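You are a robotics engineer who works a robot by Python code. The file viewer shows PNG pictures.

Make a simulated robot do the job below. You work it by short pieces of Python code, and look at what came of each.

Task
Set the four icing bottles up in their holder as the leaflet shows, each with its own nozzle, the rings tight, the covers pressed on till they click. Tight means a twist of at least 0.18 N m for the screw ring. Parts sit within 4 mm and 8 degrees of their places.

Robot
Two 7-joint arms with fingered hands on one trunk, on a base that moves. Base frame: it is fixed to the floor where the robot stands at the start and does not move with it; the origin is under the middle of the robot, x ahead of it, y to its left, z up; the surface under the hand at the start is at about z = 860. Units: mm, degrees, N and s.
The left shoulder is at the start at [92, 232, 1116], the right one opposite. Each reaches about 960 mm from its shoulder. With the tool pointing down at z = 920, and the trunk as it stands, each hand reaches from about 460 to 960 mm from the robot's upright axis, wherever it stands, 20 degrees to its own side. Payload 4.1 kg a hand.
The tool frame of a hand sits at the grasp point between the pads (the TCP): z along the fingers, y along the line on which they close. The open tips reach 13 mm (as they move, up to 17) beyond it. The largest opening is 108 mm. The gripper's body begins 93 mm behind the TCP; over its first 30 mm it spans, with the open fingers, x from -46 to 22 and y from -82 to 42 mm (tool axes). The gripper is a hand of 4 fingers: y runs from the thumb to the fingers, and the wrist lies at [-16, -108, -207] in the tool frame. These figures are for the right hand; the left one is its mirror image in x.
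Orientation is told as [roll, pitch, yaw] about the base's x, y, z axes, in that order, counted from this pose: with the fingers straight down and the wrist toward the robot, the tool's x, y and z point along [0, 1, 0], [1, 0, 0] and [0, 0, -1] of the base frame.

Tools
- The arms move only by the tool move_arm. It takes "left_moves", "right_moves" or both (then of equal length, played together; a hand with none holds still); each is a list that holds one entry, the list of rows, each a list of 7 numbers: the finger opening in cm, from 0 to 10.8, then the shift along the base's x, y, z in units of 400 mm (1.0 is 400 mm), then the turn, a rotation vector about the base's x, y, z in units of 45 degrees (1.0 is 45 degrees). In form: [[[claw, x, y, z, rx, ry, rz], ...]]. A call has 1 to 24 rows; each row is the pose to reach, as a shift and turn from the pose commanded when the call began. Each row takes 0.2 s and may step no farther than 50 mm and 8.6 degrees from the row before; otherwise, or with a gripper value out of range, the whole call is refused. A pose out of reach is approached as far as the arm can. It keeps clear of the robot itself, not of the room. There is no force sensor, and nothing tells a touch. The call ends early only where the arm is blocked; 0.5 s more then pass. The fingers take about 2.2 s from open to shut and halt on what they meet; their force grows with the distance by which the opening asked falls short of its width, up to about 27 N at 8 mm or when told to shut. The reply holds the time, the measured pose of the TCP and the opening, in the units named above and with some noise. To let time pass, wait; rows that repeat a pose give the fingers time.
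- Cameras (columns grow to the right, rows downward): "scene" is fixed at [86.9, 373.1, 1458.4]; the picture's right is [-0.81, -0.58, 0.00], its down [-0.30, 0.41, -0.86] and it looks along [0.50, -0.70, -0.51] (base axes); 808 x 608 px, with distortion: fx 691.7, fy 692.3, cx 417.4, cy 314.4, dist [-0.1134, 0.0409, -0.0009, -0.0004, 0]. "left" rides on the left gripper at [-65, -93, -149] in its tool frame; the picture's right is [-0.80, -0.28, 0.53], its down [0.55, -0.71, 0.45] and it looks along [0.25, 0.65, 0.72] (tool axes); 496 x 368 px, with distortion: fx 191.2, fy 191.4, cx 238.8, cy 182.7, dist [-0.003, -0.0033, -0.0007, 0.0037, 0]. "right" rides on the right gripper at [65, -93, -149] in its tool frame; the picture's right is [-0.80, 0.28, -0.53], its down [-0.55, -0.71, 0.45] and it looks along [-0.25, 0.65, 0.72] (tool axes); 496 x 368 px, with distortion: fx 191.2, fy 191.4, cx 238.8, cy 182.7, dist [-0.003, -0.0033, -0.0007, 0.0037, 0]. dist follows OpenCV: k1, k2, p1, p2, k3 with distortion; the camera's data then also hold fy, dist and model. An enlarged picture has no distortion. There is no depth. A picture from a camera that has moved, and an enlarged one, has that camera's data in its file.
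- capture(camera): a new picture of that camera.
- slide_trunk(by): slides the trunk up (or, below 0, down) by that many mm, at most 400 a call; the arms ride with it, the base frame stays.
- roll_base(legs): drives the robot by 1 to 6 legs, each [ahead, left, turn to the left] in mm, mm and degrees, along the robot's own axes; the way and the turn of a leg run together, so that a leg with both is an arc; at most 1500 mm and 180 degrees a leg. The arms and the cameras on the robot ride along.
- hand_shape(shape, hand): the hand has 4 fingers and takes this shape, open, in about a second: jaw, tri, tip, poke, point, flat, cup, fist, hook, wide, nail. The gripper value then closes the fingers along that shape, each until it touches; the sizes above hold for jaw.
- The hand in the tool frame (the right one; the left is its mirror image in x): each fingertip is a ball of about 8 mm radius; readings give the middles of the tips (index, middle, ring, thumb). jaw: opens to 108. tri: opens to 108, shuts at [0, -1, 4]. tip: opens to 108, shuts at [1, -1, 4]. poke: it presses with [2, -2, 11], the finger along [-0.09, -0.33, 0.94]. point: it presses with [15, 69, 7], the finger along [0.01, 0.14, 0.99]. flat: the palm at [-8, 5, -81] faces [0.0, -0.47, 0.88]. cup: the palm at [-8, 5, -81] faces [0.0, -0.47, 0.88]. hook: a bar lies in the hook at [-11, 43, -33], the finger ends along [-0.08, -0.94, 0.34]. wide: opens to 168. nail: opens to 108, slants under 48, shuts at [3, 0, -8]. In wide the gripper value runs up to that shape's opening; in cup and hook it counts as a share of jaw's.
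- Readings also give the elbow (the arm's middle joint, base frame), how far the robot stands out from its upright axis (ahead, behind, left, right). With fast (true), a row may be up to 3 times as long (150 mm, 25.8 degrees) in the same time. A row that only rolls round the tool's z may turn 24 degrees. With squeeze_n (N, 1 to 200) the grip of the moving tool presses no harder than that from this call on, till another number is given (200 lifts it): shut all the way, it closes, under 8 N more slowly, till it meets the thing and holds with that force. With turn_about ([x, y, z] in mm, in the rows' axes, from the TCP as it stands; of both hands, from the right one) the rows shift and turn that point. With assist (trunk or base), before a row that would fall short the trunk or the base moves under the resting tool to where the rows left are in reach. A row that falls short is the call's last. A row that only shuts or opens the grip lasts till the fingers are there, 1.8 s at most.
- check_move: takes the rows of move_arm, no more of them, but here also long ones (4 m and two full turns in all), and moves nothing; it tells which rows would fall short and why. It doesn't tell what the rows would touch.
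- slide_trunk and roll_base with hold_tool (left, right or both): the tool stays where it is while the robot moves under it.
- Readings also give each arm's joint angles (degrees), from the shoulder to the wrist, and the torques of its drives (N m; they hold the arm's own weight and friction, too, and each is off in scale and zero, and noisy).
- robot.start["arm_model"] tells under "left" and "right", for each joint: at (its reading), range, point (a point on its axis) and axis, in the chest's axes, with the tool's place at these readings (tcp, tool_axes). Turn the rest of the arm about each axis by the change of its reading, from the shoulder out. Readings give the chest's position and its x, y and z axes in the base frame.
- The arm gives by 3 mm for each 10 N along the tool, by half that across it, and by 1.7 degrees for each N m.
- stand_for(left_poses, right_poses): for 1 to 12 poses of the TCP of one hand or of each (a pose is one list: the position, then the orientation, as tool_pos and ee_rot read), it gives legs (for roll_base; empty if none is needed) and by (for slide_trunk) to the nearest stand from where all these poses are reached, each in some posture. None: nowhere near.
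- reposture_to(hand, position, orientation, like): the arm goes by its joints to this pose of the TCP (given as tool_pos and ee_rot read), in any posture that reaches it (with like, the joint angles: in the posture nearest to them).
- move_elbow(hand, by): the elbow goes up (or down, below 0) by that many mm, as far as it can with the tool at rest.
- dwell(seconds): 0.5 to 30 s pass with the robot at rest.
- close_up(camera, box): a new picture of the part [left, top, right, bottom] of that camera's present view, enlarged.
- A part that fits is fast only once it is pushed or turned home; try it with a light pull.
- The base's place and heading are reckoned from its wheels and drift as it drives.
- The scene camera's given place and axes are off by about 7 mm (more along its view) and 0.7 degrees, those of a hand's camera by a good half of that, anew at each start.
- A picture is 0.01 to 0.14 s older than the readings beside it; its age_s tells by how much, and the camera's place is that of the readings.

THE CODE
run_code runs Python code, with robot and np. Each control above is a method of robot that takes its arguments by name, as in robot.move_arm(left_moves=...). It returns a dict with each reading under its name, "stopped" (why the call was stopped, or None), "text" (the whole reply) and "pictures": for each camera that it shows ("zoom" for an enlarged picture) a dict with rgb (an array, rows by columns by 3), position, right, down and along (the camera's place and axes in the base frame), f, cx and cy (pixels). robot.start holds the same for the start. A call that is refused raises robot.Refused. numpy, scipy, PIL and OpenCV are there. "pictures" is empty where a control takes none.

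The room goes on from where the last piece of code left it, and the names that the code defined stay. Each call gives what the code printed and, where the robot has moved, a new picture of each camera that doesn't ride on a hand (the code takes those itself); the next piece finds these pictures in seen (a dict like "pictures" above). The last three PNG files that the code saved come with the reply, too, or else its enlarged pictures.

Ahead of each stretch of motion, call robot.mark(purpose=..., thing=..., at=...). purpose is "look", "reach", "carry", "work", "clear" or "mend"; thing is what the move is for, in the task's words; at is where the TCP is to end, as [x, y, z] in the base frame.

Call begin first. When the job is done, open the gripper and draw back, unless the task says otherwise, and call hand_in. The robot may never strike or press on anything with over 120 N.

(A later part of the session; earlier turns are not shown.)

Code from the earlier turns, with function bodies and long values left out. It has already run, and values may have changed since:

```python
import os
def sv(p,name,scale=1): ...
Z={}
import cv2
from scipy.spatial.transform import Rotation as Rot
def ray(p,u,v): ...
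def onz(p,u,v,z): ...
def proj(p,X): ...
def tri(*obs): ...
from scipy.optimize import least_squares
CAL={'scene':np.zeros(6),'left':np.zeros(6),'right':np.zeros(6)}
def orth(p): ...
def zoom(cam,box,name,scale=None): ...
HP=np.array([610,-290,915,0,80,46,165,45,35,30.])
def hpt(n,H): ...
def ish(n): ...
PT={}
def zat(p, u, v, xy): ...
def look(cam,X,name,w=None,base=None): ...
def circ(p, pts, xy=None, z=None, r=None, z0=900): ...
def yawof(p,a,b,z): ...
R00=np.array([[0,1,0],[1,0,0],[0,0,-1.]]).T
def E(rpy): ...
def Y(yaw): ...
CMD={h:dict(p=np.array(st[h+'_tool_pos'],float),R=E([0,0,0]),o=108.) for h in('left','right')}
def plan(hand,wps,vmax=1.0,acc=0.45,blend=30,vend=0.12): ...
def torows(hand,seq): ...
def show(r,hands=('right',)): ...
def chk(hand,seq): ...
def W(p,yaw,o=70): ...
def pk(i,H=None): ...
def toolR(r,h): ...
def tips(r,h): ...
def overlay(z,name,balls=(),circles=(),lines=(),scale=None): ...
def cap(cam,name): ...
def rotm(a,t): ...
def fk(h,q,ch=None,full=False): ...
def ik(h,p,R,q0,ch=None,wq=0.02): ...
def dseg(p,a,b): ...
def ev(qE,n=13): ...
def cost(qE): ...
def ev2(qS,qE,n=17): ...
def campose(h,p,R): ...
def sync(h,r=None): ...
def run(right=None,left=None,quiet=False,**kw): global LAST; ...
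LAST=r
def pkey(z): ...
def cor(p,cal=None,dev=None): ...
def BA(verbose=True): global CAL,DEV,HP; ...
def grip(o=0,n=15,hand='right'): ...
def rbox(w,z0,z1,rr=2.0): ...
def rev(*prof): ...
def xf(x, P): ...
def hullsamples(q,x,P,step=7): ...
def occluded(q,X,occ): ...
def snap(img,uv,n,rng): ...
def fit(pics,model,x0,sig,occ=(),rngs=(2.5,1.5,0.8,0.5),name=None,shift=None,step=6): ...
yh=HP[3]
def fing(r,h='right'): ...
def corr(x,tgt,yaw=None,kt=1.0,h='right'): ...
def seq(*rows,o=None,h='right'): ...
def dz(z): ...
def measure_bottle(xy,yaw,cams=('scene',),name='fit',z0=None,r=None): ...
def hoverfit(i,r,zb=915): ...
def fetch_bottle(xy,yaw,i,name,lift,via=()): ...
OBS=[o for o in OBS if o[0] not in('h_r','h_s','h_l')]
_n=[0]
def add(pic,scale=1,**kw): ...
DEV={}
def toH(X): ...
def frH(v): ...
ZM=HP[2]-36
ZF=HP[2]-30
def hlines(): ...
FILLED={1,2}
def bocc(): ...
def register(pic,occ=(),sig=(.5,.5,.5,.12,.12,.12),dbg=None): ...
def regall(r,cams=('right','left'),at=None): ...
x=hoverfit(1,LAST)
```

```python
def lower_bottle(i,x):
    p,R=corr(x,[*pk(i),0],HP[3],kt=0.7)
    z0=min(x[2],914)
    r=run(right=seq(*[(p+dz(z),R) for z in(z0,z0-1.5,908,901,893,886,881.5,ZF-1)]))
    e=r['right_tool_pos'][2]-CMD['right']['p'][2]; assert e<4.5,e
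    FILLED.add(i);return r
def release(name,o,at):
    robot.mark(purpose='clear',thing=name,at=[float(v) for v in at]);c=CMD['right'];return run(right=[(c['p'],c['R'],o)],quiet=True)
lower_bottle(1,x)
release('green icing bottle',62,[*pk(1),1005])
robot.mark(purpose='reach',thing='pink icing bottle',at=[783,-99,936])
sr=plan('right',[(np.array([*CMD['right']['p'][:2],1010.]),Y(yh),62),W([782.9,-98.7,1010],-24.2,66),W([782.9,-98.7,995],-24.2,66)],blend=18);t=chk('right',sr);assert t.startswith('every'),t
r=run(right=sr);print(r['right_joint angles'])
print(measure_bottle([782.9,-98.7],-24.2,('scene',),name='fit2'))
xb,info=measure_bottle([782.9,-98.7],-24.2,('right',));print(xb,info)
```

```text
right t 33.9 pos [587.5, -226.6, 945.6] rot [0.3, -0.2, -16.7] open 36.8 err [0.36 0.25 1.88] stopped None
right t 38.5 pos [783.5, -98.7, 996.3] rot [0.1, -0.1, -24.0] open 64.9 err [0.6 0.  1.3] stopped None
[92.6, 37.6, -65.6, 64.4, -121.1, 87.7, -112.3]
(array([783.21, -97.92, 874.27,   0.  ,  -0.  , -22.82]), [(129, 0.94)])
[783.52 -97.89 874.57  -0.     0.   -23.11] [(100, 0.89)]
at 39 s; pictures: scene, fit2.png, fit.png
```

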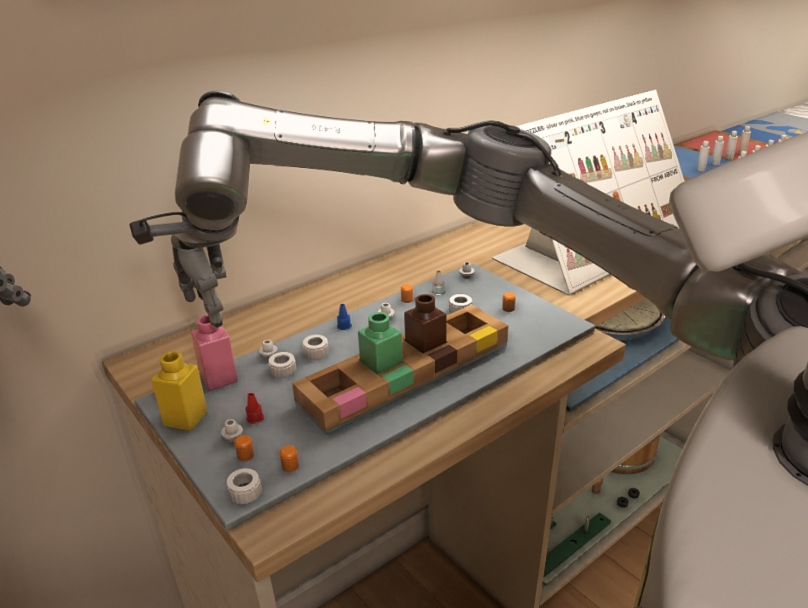

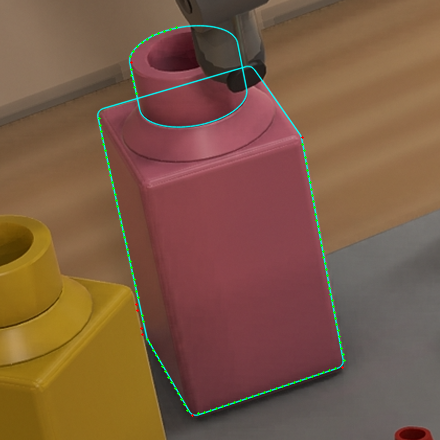

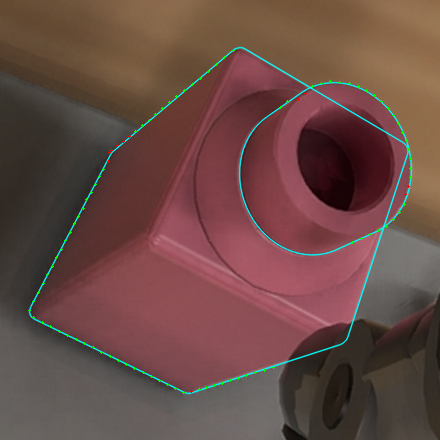

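```python
def fetch_bottle(xy,yaw,i,name,lift,via=()):
    robot.mark(purpose='reach',thing=name,at=[*map(float,xy),936])
    run(right=plan('right',[W([*xy,935.5],yaw,62)],vmax=0.6))
    r=grip(0,18); zg=r['right_tool_pos'][2]-ZM
    robot.mark(purpose='carry',thing=name,at=[*map(float,pk(i)),942])
    sr=plan('right',[(np.array([*xy,lift]),Y(yaw))]+list(via)+[(np.array([*pk(i),max(lift,990)]),Y(HP[3])),(np.array([*pk(i),915.5+zg]),Y(HP[3]))],blend=18,vmax=0.85)
    t=chk('right',sr);assert t.startswith('every'),t
    r=run(right=sr);print(r['right_joint angles']);print(regall(r));return hoverfit(i,r)
x=fetch_bottle([783.4,-97.9],-23,0,'pink icing bottle',994)
```

```text
right t 39.7 pos [782.9, -97.4, 935.7] rot [-0.1, 0.1, -23.3] open 62.0 err [-0.5  0.5  0.2] stopped None
right t 41.4 pos [783.1, -97.5, 935.6] rot [-0.1, 0.1, -23.3] open 38.9 err [-0.3  0.4  0.1] stopped None
right t 44.5 pos [606.7, -149.8, 977.0] rot [0.1, 0.2, -16.2] open 37.6 err [-0.39  1.05  0.11] stopped None
[85.7, 58.2, -62.8, 108.8, -115.7, 93.9, -97.8]
[('right', (array([ 0.  , -0.19, -0.57,  0.05,  0.02, -0.05]), 225, 0.82)), ('left', (array([ 0.66, -0.  ,  0.47,  0.  ,  0.03, -0.01]), 436, 0.47))]
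[ 606.05 -149.71  914.53    0.46    0.43  -16.33] [(72, 0.82), (133, 0.77), (78, 0.58)] offset [-1.04  1.14] -0.20523555032313467
at 44 s; pictures: scene, fit.png
```

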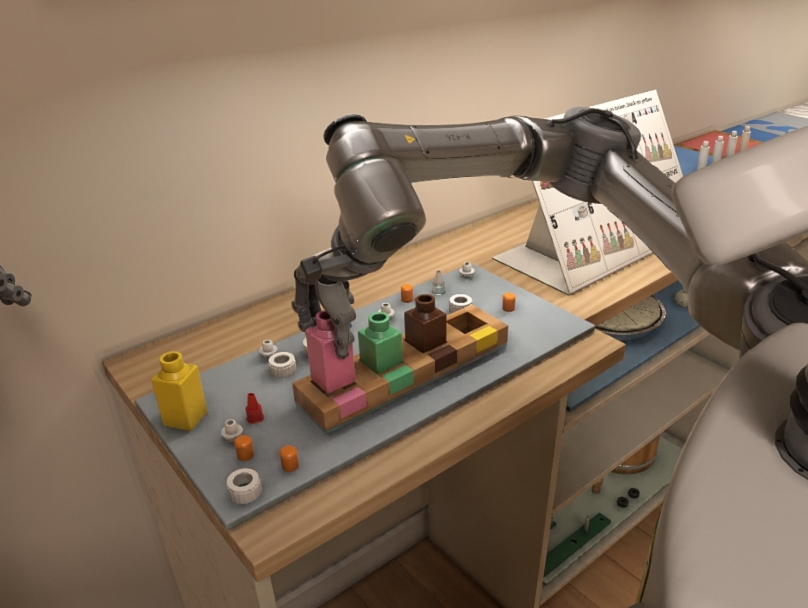

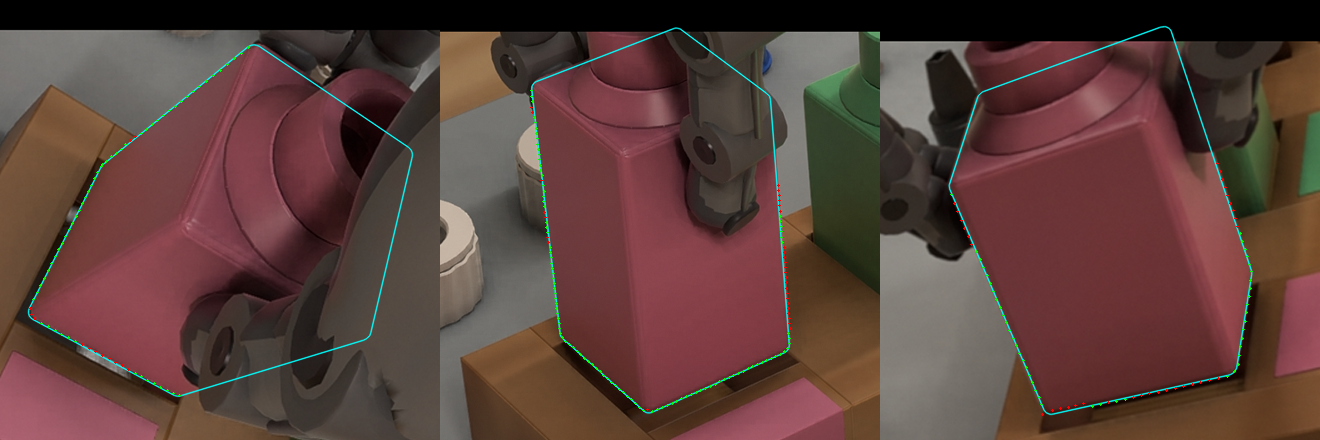

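```python
xy_,info=measure_bottle([751.3,-13.4],20,('scene',),name='fit2');print(xy_,info)
lower_bottle(0,x)
release('pink icing bottle',62,[*pk(0),1005])
robot.mark(purpose='reach',thing='yellow icing bottle',at=[float(xy_[0]),float(xy_[1]),936])
sr=plan('right',[(np.array([*CMD['right']['p'][:2],1010.]),Y(yh),62),W([*xy_[:2],1010],xy_[5],66),W([*xy_[:2],995],xy_[5],66)],blend=18);t=chk('right',sr);assert t.startswith('every'),t
r=run(right=sr);print(r['right_joint angles'])
xb,info=measure_bottle(xy_[:2],xy_[5],('right',),name='fit2');print(xb,info)
assert np.linalg.norm(xb[:2]-xy_[:2])<2.5
x=fetch_bottle((xb[:2]+xy_[:2])/2,xy_[5],3,'yellow icing bottle',1060)
```

```text
[749.72 -11.74 874.45   0.     0.    20.7 ] [(155, 0.92)]
right t 46.6 pos [607.3, -151.1, 943.5] rot [-0.2, -0.1, -16.1] open 37.3 err [-0.5   0.54  1.92] stopped None
right t 51.2 pos [750.2, -12.3, 996.7] rot [0.0, 0.0, 20.7] open 65.1 err [ 0.48 -0.56  1.7 ] stopped None
[88.4, 37.7, -61.1, 69.2, -108.3, 70.3, -150.0]
[749.9  -12.24 875.16   0.     0.    20.28] [(100, 0.74)]
right t 52.4 pos [748.0, -13.5, 935.4] rot [0.0, 0.0, 20.7] open 61.8 err [-1.81 -1.51 -0.1 ] stopped None
right t 54.1 pos [748.2, -13.6, 935.2] rot [-0.1, 0.0, 20.7] open 38.9 err [-1.61 -1.61 -0.3 ] stopped None
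right t 59.0 pos [543.0, -375.2, 976.0] rot [-0.1, 0.2, -15.8] open 37.3 err [ 0.88  0.46 -0.49] stopped None
[68.3, 95.1, -55.0, 117.6, -105.9, 73.3, -119.7]
[('right', (array([-0.21,  0.52,  0.43, -0.01,  0.08,  0.05]), 216, 0.64)), ('left', (array([ 0.3 , -0.31,  0.38,  0.14, -0.11,  0.07]), 392, 0.49))]
[ 540.73 -372.12  914.3     1.86    0.75  -15.72] [(76, 0.72), (115, 0.88), (48, 0.52)] offset [-1.38  3.54] 0.3988167475788469
at 59 s; pictures: scene, fit2.png, fit.png
```

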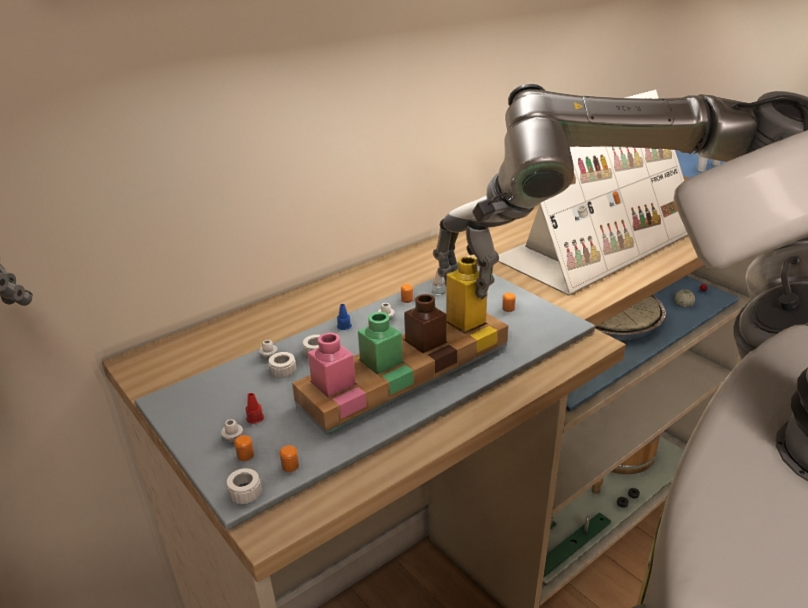

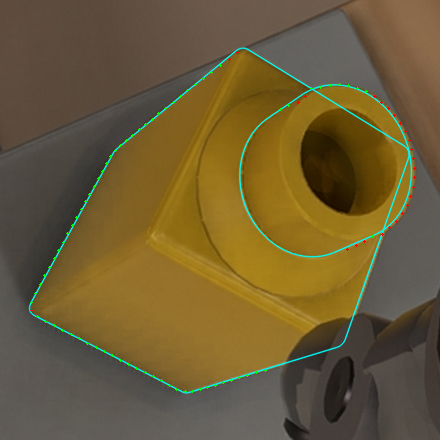

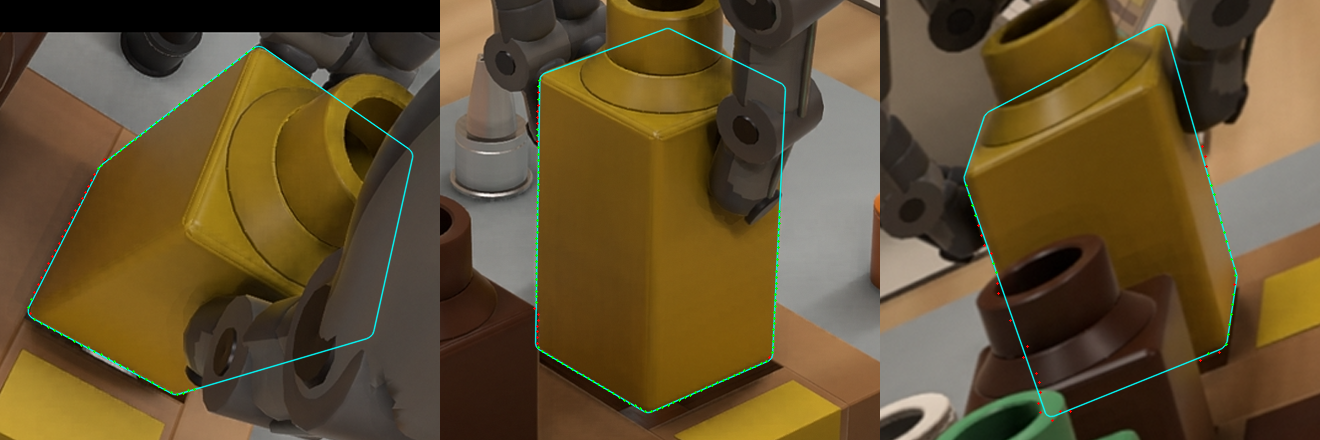

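```python
p,R=corr(x,[*pk(3),0],HP[3],kt=0.8)
r=run(right=seq((p+dz(913.5),R),(p+dz(913),R)))
print(regall(r));x=hoverfit(3,r,913)
if np.linalg.norm(x[:2]-pk(3))<2: lower_bottle(3,x)
```

```text
right t 59.9 pos [543.0, -376.1, 975.6] rot [-1.0, -0.9, -16.4] open 37.3 err [0.17 1.49 0.33] stopped None
[('right', (array([ 0.41,  0.16,  0.79,  0.06,  0.2 , -0.03]), 216, 0.75)), ('left', (array([ 0.23, -0.33,  0.46,  0.14, -0.1 ,  0.08]), 392, 0.46))]
[ 541.94 -376.11  912.5     0.56    0.16  -16.28] [(75, 0.93), (114, 0.96), (48, 0.58)] offset [-0.18 -0.45] -0.16368491572605492
right t 62.0 pos [544.1, -375.1, 944.0] rot [-1.3, -1.2, -16.4] open 36.4 err [1.21 1.61 2.  ] stopped None
at 62 s; pictures: scene, fit.png
```

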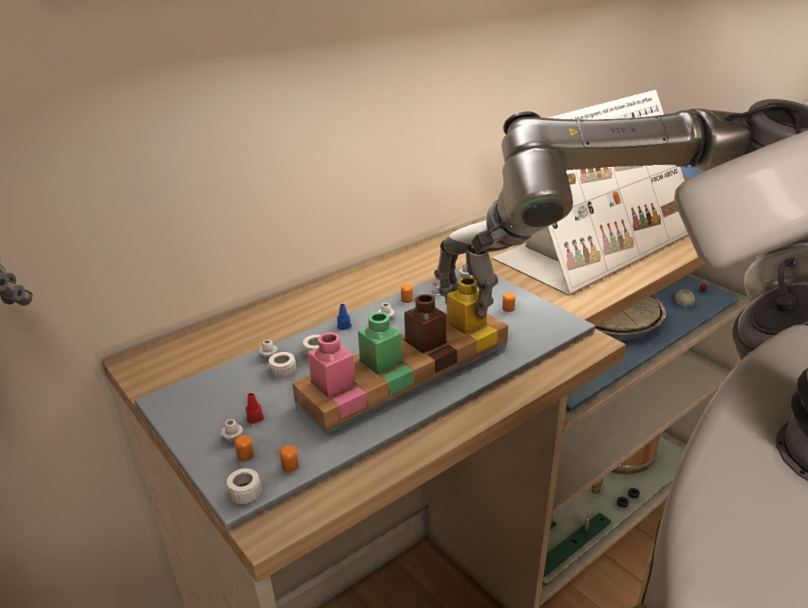

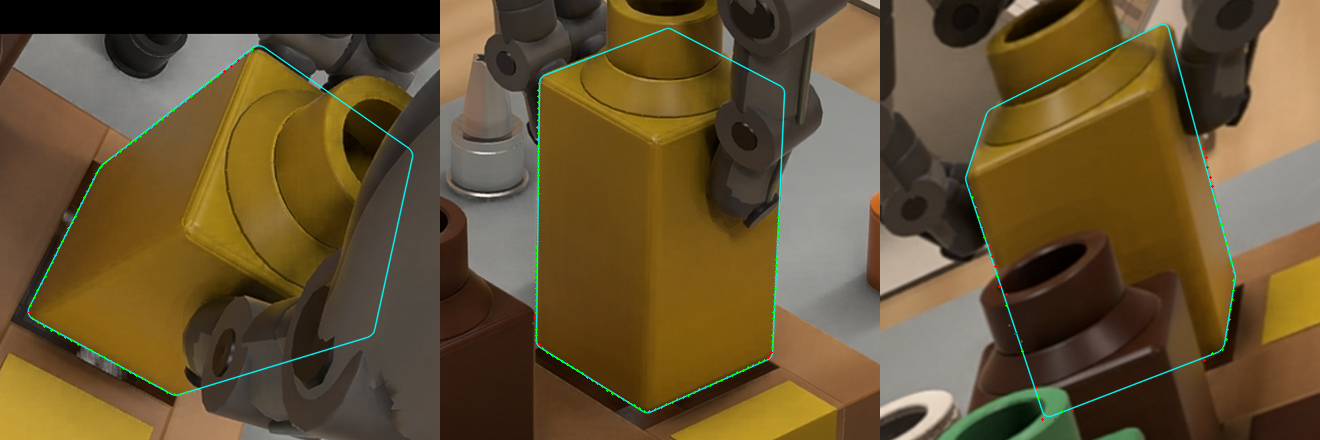

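```python
r=LAST;Rt=toolR(r,'right');p=np.array(r['right_tool_pos'])
def gridov(z,name,xt=0):
    L=[]
    for y in range(-140,61,20): L.append([p+Rt@np.array([xt,y,zz]) for zz in(-200,20)])
    for zz in range(-200,21,20): L.append([p+Rt@np.array([xt,y,zz]) for y in(-140,60)])
    overlay(z,name,lines=L,balls=[(p+Rt@np.array([xt,0,0]),2),(p+Rt@np.array([xt,-100,-100]),2)])
z=look('left',p+Rt@np.array([0,-40,-80]),'hs1',w=190);gridov(z,'hs1')
z=look('scene',p+Rt@np.array([0,-40,-80]),'hs2',w=270);gridov(z,'hs2')
```

```text
at 62 s; pictures: hs1.png, hs2.png
```

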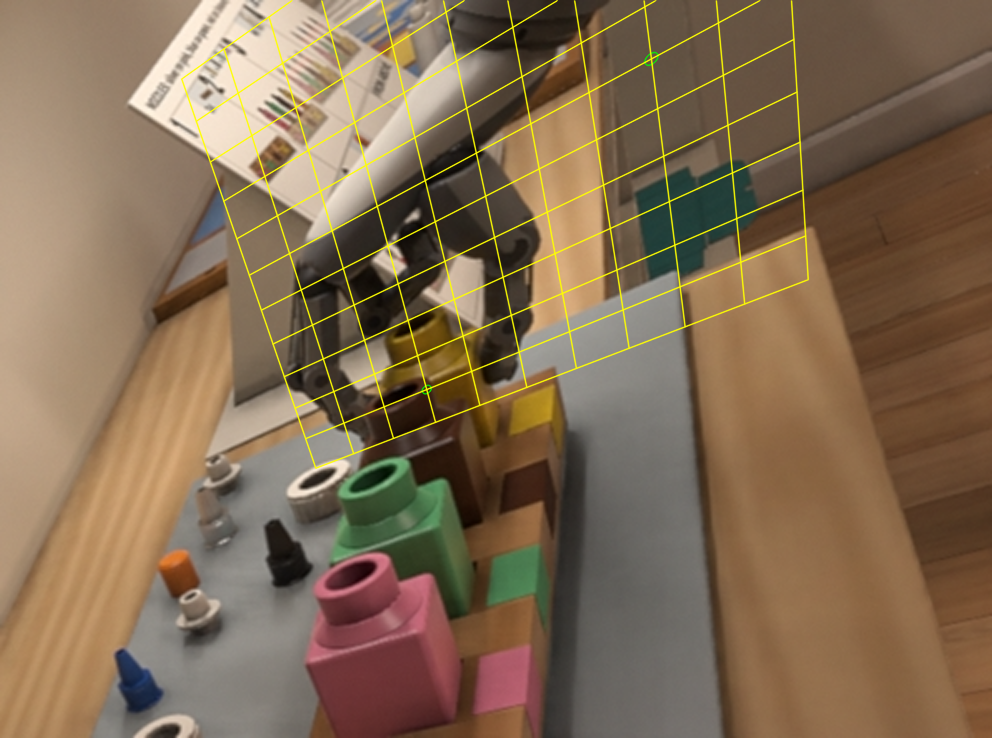

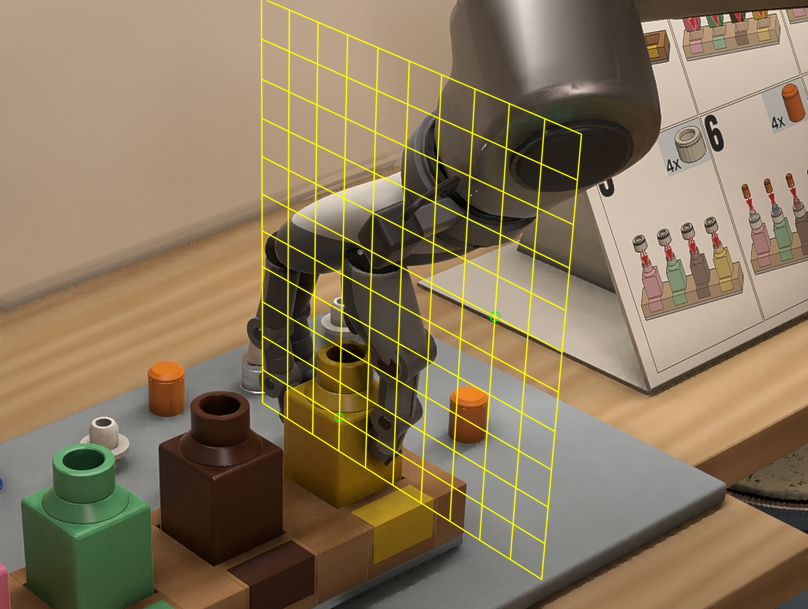

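```python
PROF={'coupler':[(8.5,0),(8.5,9.2),(13.3,9.2),(13.3,12),(8.1,12),(8.1,21.5),(6.1,25.5)],
 'nozzle':[(11.8,0),(11.8,1.5),(10.4,1.5),(10.4,17.3),(7.6,17.3),(7.6,21),(3.8,39)],
 'ring':[(19.2,0),(19.2,16.2),(18.4,16.2),(18.4,19.4)],
 'cover':[(10.2,0),(10.2,21.8),(7.9,24.3)],
 'neck':[(21.5,0),(21.5,77),(19.3,77),(13.8,84),(13.8,98.4)]}
SUB={'coupler':[[(8.5,0),(8.5,9.2)],[(13.3,9.2),(13.3,12)],[(8.1,12),(8.1,21.5),(6.1,25.5)],[(4.3,25.5)]],
 'nozzle':[[(11.8,0),(11.8,1.5)],[(10.4,1.5),(10.4,17.3)],[(7.6,17.3),(7.6,21),(3.8,39)]],
 'ring':[[(19.0,0),(19.0,16.2)],[(18.4,16.2),(18.4,19.4)],[(11.4,19.4)]],
 'cover':[[(10.2,0),(10.2,21.8),(7.9,24.3)]],
 'neck':[[(13.8,84),(13.8,98.4)],[(9.6,98.4)]]}
def rprof(kind,z):
    P=np.array(PROF[kind],float);zz=P[:,1]+np.arange(len(P))*1e-6
    return np.interp(z,zz,P[:,0],left=0,right=0)
ITEMS={}  # name -> (kind, xyz of its foot)
def hidden(w,q,things):
    d=q['position']-w;d=d/np.linalg.norm(d);P=w+np.r_[np.arange(0.8,40,0.7),np.arange(40,260,1.5)][:,None]*d
    for kind,c,m in things:
        if np.any(np.linalg.norm(P[:,:2]-c[:2],axis=1)<np.where(rprof(kind,P[:,2]-c[2])>0,rprof(kind,P[:,2]-c[2])+m,-1)): return True
    for X in P[(P[:,2]<HP[2]+.5)]:
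        v=toH(X)
        if -HP[7]<v[0]<HP[8] and abs(v[1])<HP[6]: return True
    return False
def model(kind,me=None,zmin=-1,extra=None):
    def keep(X,w,q,x):
        if X[2]<zmin or (extra and not extra(X,w,q,x)): return False
        th=[(kind,x[:3],-0.35)]+[(k,c,0.3) for n,(k,c) in ITEMS.items() if n!=me and (c-w)@(q['position']-w)>-3e4 and np.linalg.norm(c[:2]-w[:2])<260]
        return not hidden(w,q,th)
    return [(rev(*s),keep) for s in SUB[kind]]
def pics_at(X,cams,wr=None):
    out=[]
    for c in cams: out.append(look(c,X,'t0',w=wr if c=='right' else None));os.remove('t0.png')
    return out
def mpart(n,cams=('scene',),name=None,r=None,sz=0.4,st=0.01,x0=None,rngs=(2.5,1.5,0.8,0.5),zmin=-1,sxy=3,extra=None):
    kind,c=ITEMS[n];c=c if x0 is None else np.array(x0,float)
    return fit(pics_at(c+dz(90 if kind=='neck' else 14),cams),model(kind,n,zmin,extra),[*c,0,0,0],[sxy,sxy,sz,st,st,.01],occ=fing(r or LAST),name=name,rngs=rngs,step=5)
for n,k in dict(cp1='coupler',cp2='coupler',cp3='coupler',cp4='coupler',red='nozzle',blue='nozzle',black='nozzle',silver='nozzle',ring1='ring',ring2='ring',ring3='ring',ring4='ring',cv1='cover',cv2='cover',cv4='cover').items(): ITEMS[n]=(k,np.array([*PT[n][:2],ZM]))
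ITEMS['cv3']=('cover',np.array([*onz(cor(Z['c8']),91,300,ZM+24.3)[:2],ZM]))
for i in range(4): ITEMS['b%d'%i]=('neck',np.array([*pk(i),ZF]))
def handsph(o):
    h=o/2;S=[]
    for x in(9.5,-9.5):
        S+=[((x,h+8,4),9),((x,h+17,-7),10),((x,h+23,-15),9),((x,h*.75+35,-23),11),((x,h*.5+36,-40),11),((x,h*.25+37,-56),11),((x,38,-72),13)]
    S+=[((-28,38,-72),12),((-28,30,-56),11),((-28,22,-42),11),((-28,0,-45),10),((-27,-6,-62),9)]
    S+=[((-2,-h-8,3),10),((-2,-h-14,-15),12),((-1,-h*.9-19,-29),11),((0,-h*.8-25,-43),13),((0,-h*.5-23,-60),17),((0,-22,-78),17)]
    for x in(5,-28): S+=[((x,20,-85),17),((x,-5,-95),17),((x,-30,-105),18),((x,-50,-122),22)]
    S+=[((-14,-62,-148),36),((-16,-125,-197),55),((65,-93,-149),22),((35,-80,-148),15)]
    return np.array([s[0] for s in S],float),np.array([s[1] for s in S],float)
def clear(p,R,o,skip=()):
    C,rr=handsph(o);C=np.array(p)+C@(R.as_matrix()@R00).T;best=(999,None)
    for n,(k,c) in ITEMS.items():
        if n in skip: continue
        if k=='neck':
            v=np.array([toH(X)-toH(c) for X in C]);d=np.linalg.norm(np.maximum(np.c_[np.abs(v[:,:2])-21.5,v[:,2]-77],0),axis=1)-rr
            if d.min()<best[0]: best=(d.min(),n)
        P=np.array(PROF[k],float);P=P[2:] if k=='neck' else P
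        P=np.concatenate([np.linspace(a,b,5) for a,b in zip(P[:-1],P[1:])])
        rad=np.linalg.norm(C[:,:2]-c[:2],axis=1)
        d=np.hypot(np.maximum(rad[:,None]-P[:,0],0),C[:,2:3]-c[2]-P[:,1]).min(1)-rr
        if d.min()<best[0]: best=(d.min(),n)
    v=np.array([toH(X) for X in C]);d=np.linalg.norm(np.maximum(np.c_[np.maximum(v[:,0]-HP[8],-HP[7]-v[:,0]),np.abs(v[:,1])-HP[6],v[:,2]],0),axis=1)-rr
    if d.min()<best[0]: best=(d.min(),'holder')
    return round(float(best[0]),1),best[1]
for n in ['cp1','cp2','cp3','cp4','red','blue','black','silver','ring1','ring2','ring3','ring4','cv1','cv2','cv3','cv4']:
    x,info=mpart(n,name='fit_'+n if n in('cp1','red','ring1') else None,rngs=(1.5,0.8,0.5));print(n,x[:3],x[:3]-ITEMS[n][1],info)
```

```text
cp1 [668.39 -23.38 874.26] [-0.18  0.27  0.04] [(145, 0.92)]
cp2 [ 764.25 -179.55  874.23] [-0.21  0.23  0.02] [(114, 0.92)]
cp3 [ 654.33 -557.2   874.2 ] [-0.69  0.53 -0.01] [(70, 0.77)]
cp4 [ 685.62 -363.56  874.16] [-0.84  0.83 -0.05] [(80, 0.95)]
red [674.84 -67.31 874.17] [-1.17  0.83 -0.05] [(157, 0.75)]
blue [ 726.29 -306.98  874.12] [-1.95  2.51 -0.1 ] [(128, 0.73)]
black [ 632.22 -381.49  874.21] [0. 0. 0.] [(0, 0)]
silver [ 666.36 -485.24  874.23] [ 0.87 -0.6   0.02] [(41, 0.61)]
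ring1 [585.42  32.42 874.15] [ 0.56 -0.11 -0.07] [(259, 0.83)]
ring2 [ 721.21 -166.01  874.22] [-0.63  0.54  0.01] [(198, 0.84)]
ring3 [ 712.92 -227.84  874.19] [-0.45  0.35 -0.02] [(101, 0.72)]
ring4 [ 601.02 -453.12  874.21] [0. 0. 0.] [(0, 0)]
cv1 [630.96 -10.13 874.27] [-0.39  0.8   0.06] [(76, 0.78)]
cv2 [572.4  -28.95 874.26] [-0.35  1.12  0.05] [(74, 0.86)]
cv3 [ 695.03 -432.99  874.27] [ 0.97 -0.56  0.06] [(63, 0.84)]
cv4 [ 539.31 -503.41  874.27] [ 0.05 -0.35  0.05] [(65, 0.83)]
at 62 s; pictures: fit_cp1.png, fit_red.png, fit_ring1.png
```

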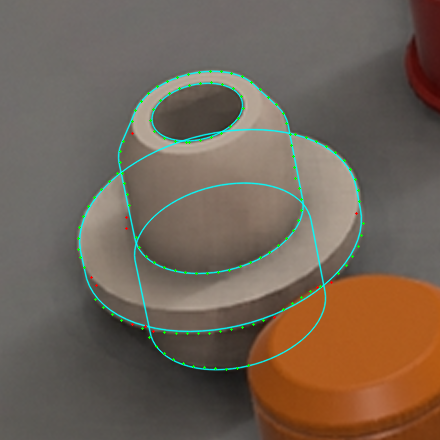

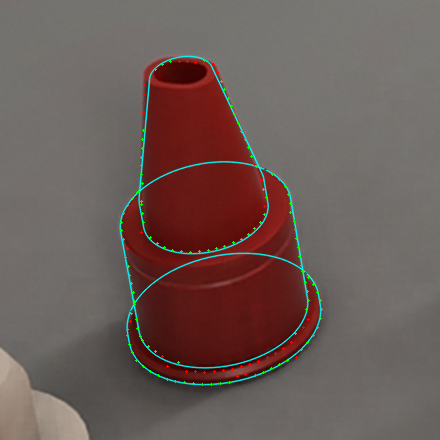

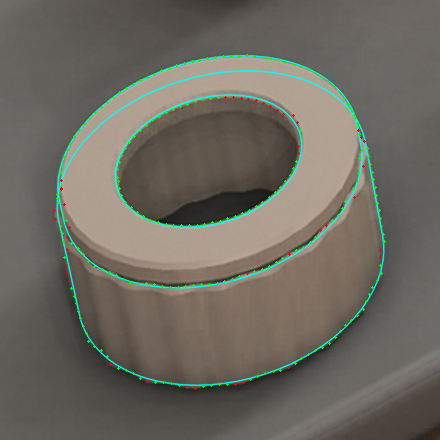

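```python
SUB['nozzle']=[[(11.8,0),(11.8,1.2)],[(10.4,1.2),(10.4,17.3)],[(7.6,17.3),(7.6,21),(6.9,25)]]
PROF['nozzle']=[(11.8,0),(11.8,1.2),(10.4,1.2),(10.4,17.3),(7.6,17.3),(7.6,21),(4.2,39)]
_model=model
def model(kind,me=None,zmin=-1,extra=None):
    if kind=='nozzle':
        e0=extra; extra=lambda X,w,q,x:X[2]<24.5 and (not e0 or e0(X,w,q,x))
    return _model(kind,me,zmin,extra)
for n,zg,o in [(k,25.5,40) for k in('cp3','cp4','cp2','cp1')]:
    c=ITEMS[n][1];print(n,[(y,clear(c+dz(zg),Y(y),o,skip=(n,))) for y in(-60,-45,-30,-16,0,15)])
def pathclear(sq,skip=()):
    v=[clear(p,R,o if o>0 else 25,skip) for p,R,o in sq];k=int(np.argmin([a for a,_ in v]));return v[k],k
release('yellow icing bottle',60,[*pk(3),1005])
c=ITEMS['cp3'][1]
robot.mark(purpose='reach',thing='coupler',at=[float(c[0]),float(c[1]),899.7])
sr=plan('right',[(np.array([*CMD['right']['p'][:2],1008.]),Y(yh),60),W([*c[:2],985],-30,40),W([*c[:2],904],-30,38)],blend=30);t=chk('right',sr);assert t.startswith('every'),t
print(pathclear(sr[2:],('cp3',)))
r=run(right=sr);print(r['right_joint angles'],r['right_fingertips'])
x,info=mpart('cp3',('right',),name='fit',sz=0.01);print(x,info)
T=tips(r,'right');z=look('scene',c+dz(25),'s1',w=90); overlay(z,'s1',balls=[(t,8) for t in T])
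x2,info=mpart('cp3',('right','scene'),sz=3);print(x2,info)
```

```text
cp3 [(-60, (36.2, 'silver')), (-45, (43.1, 'silver')), (-30, (50.4, 'silver')), (-16, (54.9, 'silver')), (0, (46.7, 'silver')), (15, (39.2, 'silver'))]
cp4 [(-60, (13.7, 'cv3')), (-45, (19.0, 'cv3')), (-30, (21.3, 'black')), (-16, (15.4, 'black')), (0, (9.1, 'black')), (15, (6.7, 'black'))]
cp2 [(-60, (0.7, 'ring2')), (-45, (-5.2, 'ring2')), (-30, (-6.9, 'ring2')), (-16, (-6.9, 'ring2')), (0, (-5.9, 'ring2')), (15, (-0.3, 'ring2'))]
cp1 [(-60, (-6.6, 'red')), (-45, (-3.2, 'cv1')), (-30, (-8.1, 'cv1')), (-16, (-8.1, 'cv1')), (0, (-2.8, 'cv1')), (15, (4.2, 'cv1'))]
((16.9, 'b3'), 0)
right t 65.9 pos [656.9, -558.8, 904.8] rot [0.1, -0.1, -29.9] open 37.7 err [ 1.88 -1.07  0.8 ] stopped None
[61.2, 88.4, -61.4, 82.0, -107.7, 59.0, -134.2] [[9.1, 25.6, 4.0], [-9.2, 26.6, 3.5], [-27.2, -8.2, -59.4], [-2.6, -27.4, 2.4]]
[ 655.73 -558.73  874.21   -0.     -0.      0.  ] [(171, 0.94)]
[ 656.13 -559.71  872.66    0.     -0.     -0.  ] [(168, 0.76), (77, 0.77)]
at 66 s; pictures: scene, fit.png, s1.png
```

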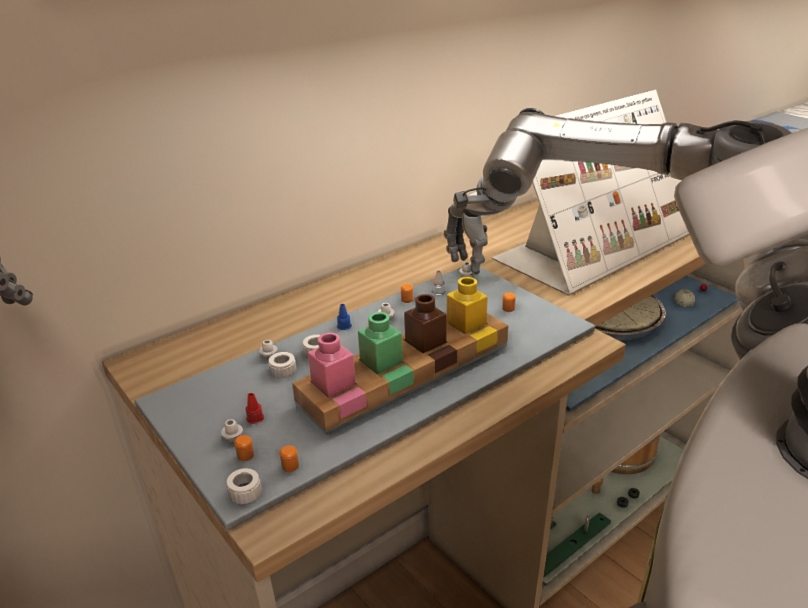

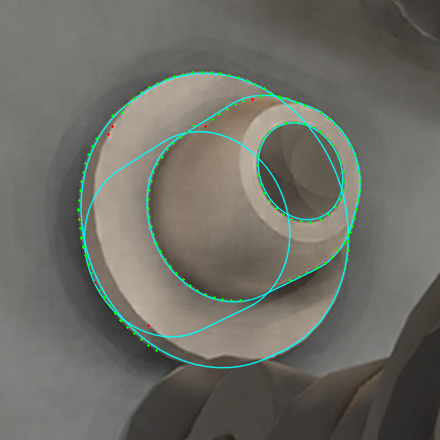

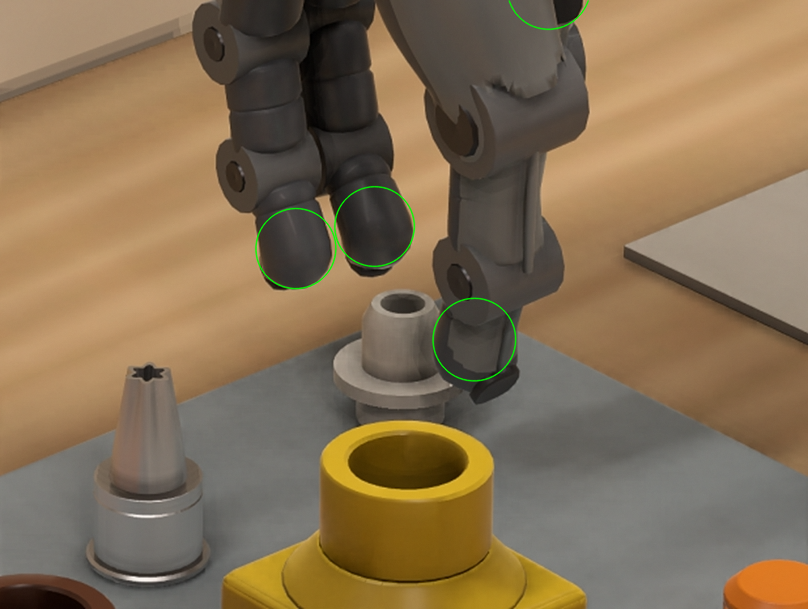

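```python
GR={'coupler':dict(z=25.2,off=(-0.4,1.0),n=10),'nozzle':dict(z=16.5,off=(-0.4,0.8),n=12),'ring':dict(z=15.5,off=(-0.6,0.3),n=14),'cover':dict(z=19,off=(-0.4,0.8),n=20)}
def centre_and_grip(n,x,o=None,n_=None):
    kind=ITEMS[n][0];g=GR[kind];r=LAST;Rt=toolR(r,'right')
    tgt=np.array([x[0],x[1],ZM+g['z']])-Rt@np.array([*g['off'],0]);d=tgt-np.array(r['right_tool_pos'])
    c=CMD['right'];o=o or c['o']
    r=run(right=[(c['p']+d*[1,1,.6],c['R'],o),(c['p']+d,c['R'],o)]);print('left over',tgt-np.array(r['right_tool_pos']))
    r=grip(0,n_ or g['n']);print(r['right_fingertips']);return r
r=centre_and_grip('cp3',x,o=30)
x,info=mpart('cp3',('right','scene'),name='fit',sz=1.5,st=5,x0=x[:3]);print(x,info)
T=tips(r,'right');z=look('scene',c+dz(25),'s1',w=90); overlay(z,'s1',balls=[(t,8) for t in T])
z=look('right',c+dz(15),'s2')
```

```text
right t 66.8 pos [654.5, -555.8, 898.7] rot [0.1, -0.1, -30.0] open 31.3 err [1.31 1.01 0.09] stopped None
left over [ 0.56 -2.09  0.71]
right t 68.3 pos [654.5, -555.8, 898.9] rot [0.1, -0.1, -30.0] open 8.8 err [1.31 1.01 0.29] stopped None
[[9.9, 10.9, 4.5], [-10.2, 9.9, 3.8], [-26.8, -6.9, -61.9], [0.7, -13.7, 2.8]]
[ 655.93 -558.63  874.59    0.01   -1.25   -0.  ] [(35, 0.86), (30, 0.6)]
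at 68 s; pictures: scene, fit.png, s1.png, s2.png
```

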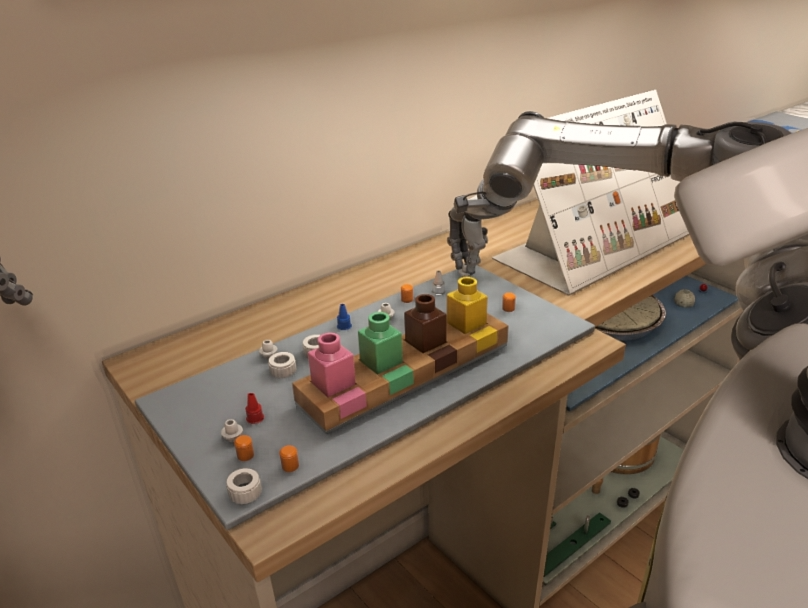

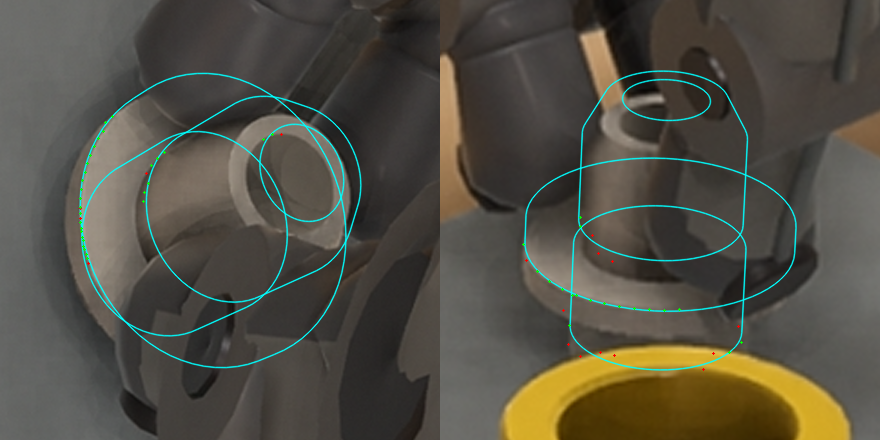

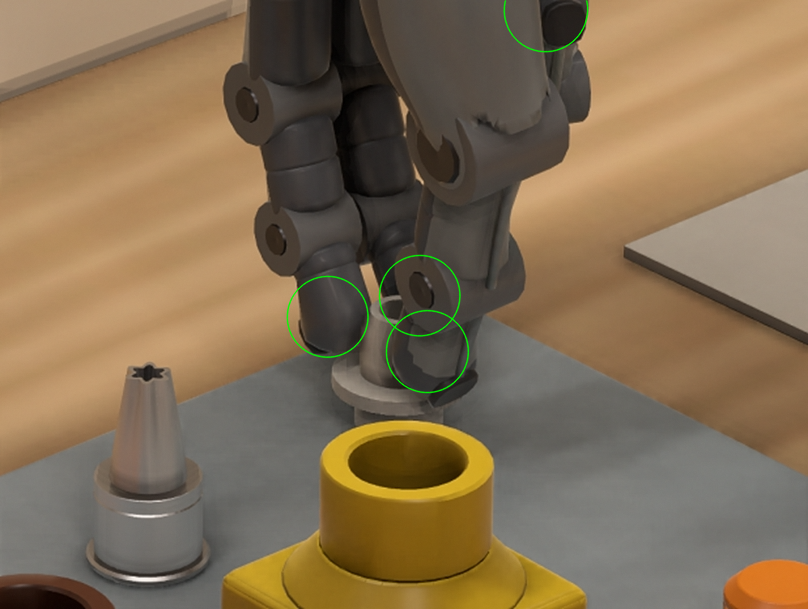

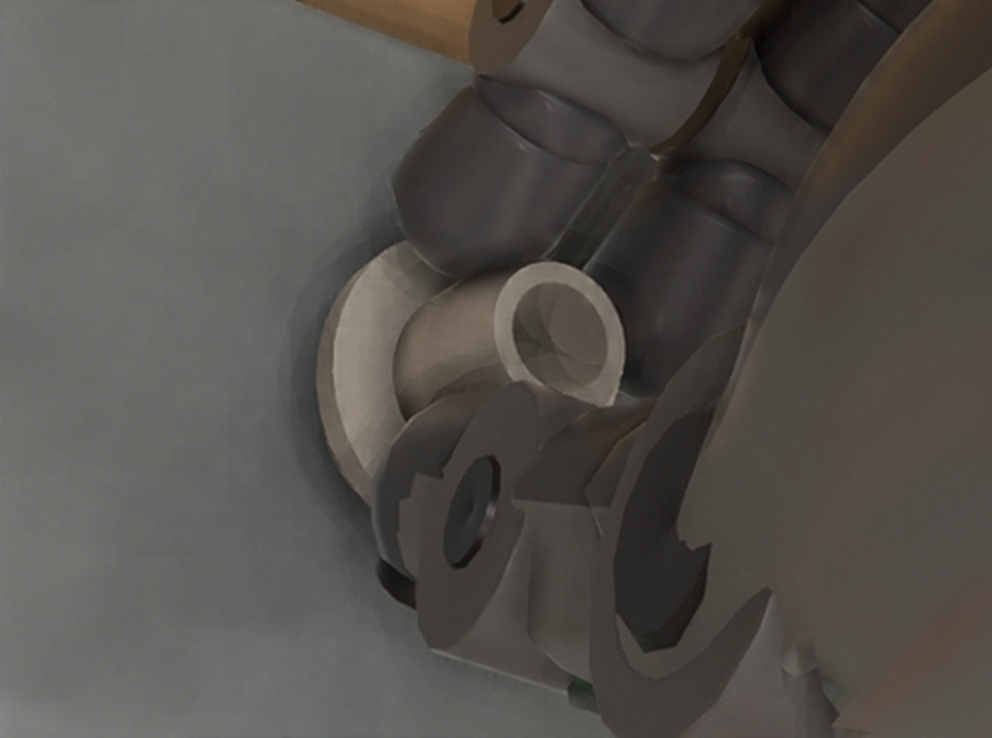

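```python
def fing(r,h='right'):
    T=np.array(r[h+'_fingertips']);Rt=toolR(r,h);p=np.array(r[h+'_tool_pos']);o=[]
    for t in T[:2]:
        for d,rr in(((0,0,0),8.3),((0,3,-4),8.3),((0,8,-11),11),((0,14,-20),9.5),((0,20,-30),12),((0,22,-48),11)): o.append((p+Rt@(t+d),rr))
    for d,rr in(((0,0,0.5),9.2),((0,-2,-8),9.5),((0,-4,-17),12.5),((0,-7,-30),11),((0,-10,-45),15),((0,-8,-62),18),((0,-6,-80),19)): o.append((p+Rt@(T[3]+d),rr))
    return o
def coarse(pics,M,x0,occ,rng=(4,4,1.5),stp=0.5,zsig=1.5):
    x0=np.array(x0,float);G=np.array(np.meshgrid(*[np.arange(-a,a+1e-6,stp) for a in rng],indexing='ij')).reshape(3,-1).T;sc=np.zeros(len(G))
    for p in pics:
        q=cor(p);im=np.sqrt(p['rgb'].astype(float)*255);ppm=q['f']/((x0[:3]-q['position'])@q['along']);s=max(1.0,0.22*ppm)
        im=cv2.GaussianBlur(im,(0,0),s);gx=cv2.Sobel(im,cv2.CV_64F,1,0)/8*s;gy=cv2.Sobel(im,cv2.CV_64F,0,1)/8*s
        A=[];N=[]
        for P,keep in M:
            S=hullsamples(q,x0,P,6);Xw=xf(x0,np.array([a for a,_ in S]));oc=occluded(q,Xw,occ)
            for (X,n),w,o in zip(S,Xw,oc):
                if not o and (not keep or keep(X,w,q,x0)): A.append(w);N.append(n)
        if len(A)<5: continue
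        A=np.array(A);N=np.array(N);uv=proj(q,A);J=np.stack([proj(q,A+e)-uv for e in np.eye(3)],2)
        U=uv[None]+np.einsum('nij,gj->gni',J,G);u=np.clip(np.round(U[...,0]).astype(int),0,im.shape[1]-1);v=np.clip(np.round(U[...,1]).astype(int),0,im.shape[0]-1)
        gn=np.linalg.norm(gx[v,u]*N[:,0][None,:,None]+gy[v,u]*N[:,1][None,:,None],axis=2);gt=np.linalg.norm(gx[v,u]*N[:,1][None,:,None]-gy[v,u]*N[:,0][None,:,None],axis=2)
        sc+=np.tanh(np.maximum(gn-1.5*gt,0)/5).sum(1)/np.sqrt(len(A))
    sc-=0.15*(G[:,2]/zsig)**2+0.01*(G[:,0]**2+G[:,1]**2)
    x=x0.copy();x[:3]+=G[np.argmax(sc)];return x
def mpart(n,cams=('scene',),name=None,r=None,sz=0.4,st=0.01,x0=None,zmin=-1,extra=None,rng=3.5,tilt=(0,0)):
    kind,c=ITEMS[n];c=c if x0 is None else np.array(x0,float)
    pics=pics_at(c+dz(90 if kind=='neck' else 14),cams);M=model(kind,n,zmin,extra);occ=fing(r or LAST)
    x=coarse(pics,M,[*c,*tilt,0],occ,(rng,rng,0 if sz<0.5 else min(np.round(sz*3)/2,3)),zsig=max(sz,.3))
    return fit(pics,M,x,[1.5,1.5,min(sz,1),st,st,.01],occ=occ,name=name,rngs=(1.0,0.7,0.5),step=5)
x,info=mpart('cp3',('right','scene'),name='fit',sz=1.5,st=5);print(x,info)
print(regall(LAST,('left',)))
for i in range(4):
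    xs,i1=mpart('b%d'%i,('scene',),sz=0.01);xl,i2=mpart('b%d'%i,('scene','left'),sz=1,name='fit2' if i==1 else None);print(i,xs[:3],xs[:2]-pk(i),i1,xl[:3],i2)
```

```text
[ 655.59 -558.62  872.02   -0.63   -0.7     0.  ] [(63, 0.63), (47, 0.57)]
[('left', (array([ 0.37, -0.45,  0.35,  0.13, -0.12,  0.09]), 371, 0.5))]
0 [ 608.38 -151.73  880.21] [ 1.29 -0.88] [(132, 0.74)] [ 606.47 -149.81  881.88] [(133, 0.84), (89, 0.63)]
1 [ 587.53 -227.64  880.21] [ 2.1  -1.85] [(126, 0.71)] [ 585.81 -225.58  881.9 ] [(127, 0.79), (83, 0.52)]
2 [ 564.79 -302.06  880.21] [ 1.02 -1.33] [(121, 0.88)] [ 563.61 -300.4   881.34] [(121, 0.9), (78, 0.44)]
3 [ 543.34 -378.23  880.21] [ 1.22 -2.57] [(115, 0.65)] [ 542.   -376.09  881.44] [(116, 0.91), (73, 0.6)]
at 68 s; pictures: fit.png, fit2.png
```

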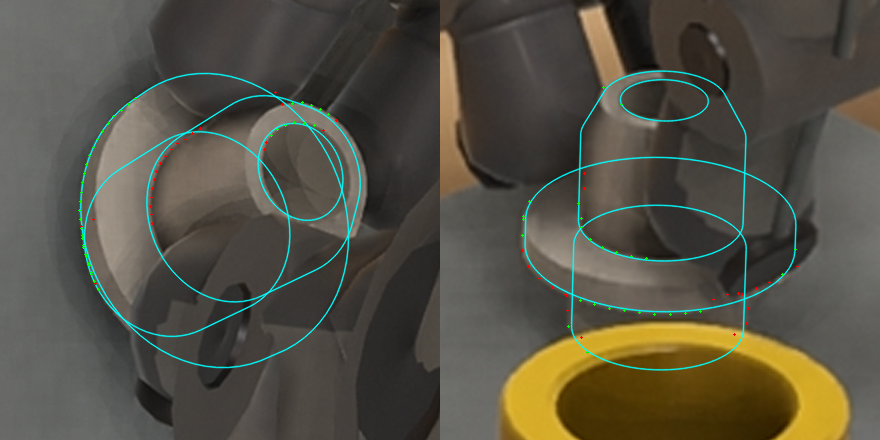

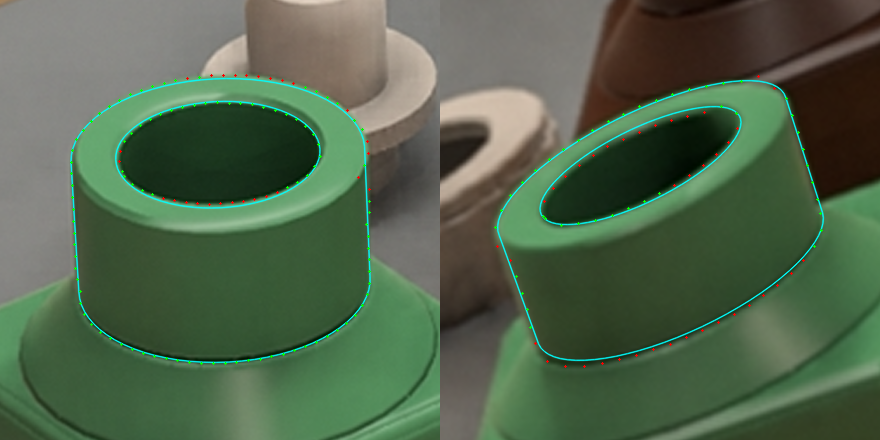

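```python
ZB=881.5;NT=ZB+98.4
for i,xy in enumerate([(606.7,-150.1),(586.1,-225.9),(563.6,-300.4),(542.0,-376.1)]): ITEMS['b%d'%i]=('neck',np.array([*xy,ZB]))
HELD={}
def sethold(n,x,r=None):
    r=r or LAST;Rt=toolR(r,'right');HELD.update(n=n,loc=Rt.T@(np.array(x[:3])-r['right_tool_pos']),ax=Rt.T@Rot.from_rotvec(np.radians([x[3],x[4],0])).apply([0,0,1]))
def heldpose(r=None):
    r=r or LAST;Rt=toolR(r,'right');a=Rt@HELD['ax'];return np.array(r['right_tool_pos'])+Rt@HELD['loc'],np.degrees([-a[1],a[0]])
def tcp_for(foot,R): return np.array(foot,float)-(R.as_matrix()@R00)@HELD['loc']
def carry(name,i,zfoot,zend,zpass,yaw,via=()):
    b=ITEMS['b%d'%i][1];R=Y(yaw);c=CMD['right']
    robot.mark(purpose='carry',thing=name,at=[float(v) for v in tcp_for([*b[:2],zend],R)])
    e=tcp_for([*b[:2],zfoot],R);zt=zpass+HELD['loc'][2]
    sr=plan('right',[(np.array([*c['p'][:2],zt]),c['R'])]+list(via)+[(np.array([*e[:2],zt]),R),(e,R)],blend=22,vmax=0.9)
    t=chk('right',sr);assert t.startswith('every'),t
    cl=pathclear(sr[1:],(HELD['n'],));print('clear',cl);assert cl[0][0]>-1
    r=run(right=sr);print(r['right_joint angles'],r['right_opening']);return r
def mheld(i,cams=('right','scene','left'),reg=True,name='fit',zmin=-1,extra=None,rng=3):
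    r=LAST
    if reg: print(regall(r,[c for c in cams if c!='scene']))
    f,t=heldpose();n=HELD['n'];ITEMS[n]=(ITEMS[n][0],f)
    x,info=mpart(n,cams,name=name,sz=1.2,st=2.5,tilt=t,zmin=zmin,extra=extra,rng=rng);ITEMS[n]=(ITEMS[n][0],x[:3].copy())
    print('held',x[:5],info,'vs predicted',x[:3]-f,'offset',x[:2]-ITEMS['b%d'%i][1][:2]);return x
sethold('cp3',[655.3,-557.8,874.3,0,0])
r=carry('coupler',3,NT+3.5,NT-9.2,NT+16,-12)
x=mheld(3)
```

```text
clear ((16.0, 'b3'), 9)
right t 71.0 pos [541.1, -375.6, 1007.9] rot [0.2, 0.1, -12.2] open 7.6 err [ 0.43 -1.19 -0.1 ] stopped None
[69.2, 96.7, -52.5, 115.8, -101.0, 73.0, -126.5] 7.6
[('right', (array([-0.06,  0.18, -0.24,  0.01,  0.1 , -0.02]), 198, 0.69)), ('left', (array([ 0.35, -0.49,  0.41,  0.12, -0.1 ,  0.08]), 371, 0.5))]
held [ 541.45 -374.53  982.79    0.23    0.65] [(79, 0.78), (84, 0.56), (65, 0.43)] vs predicted [-0.95  2.67 -0.51] offset [-0.55  1.57]
at 71 s; pictures: scene, fit.png
```

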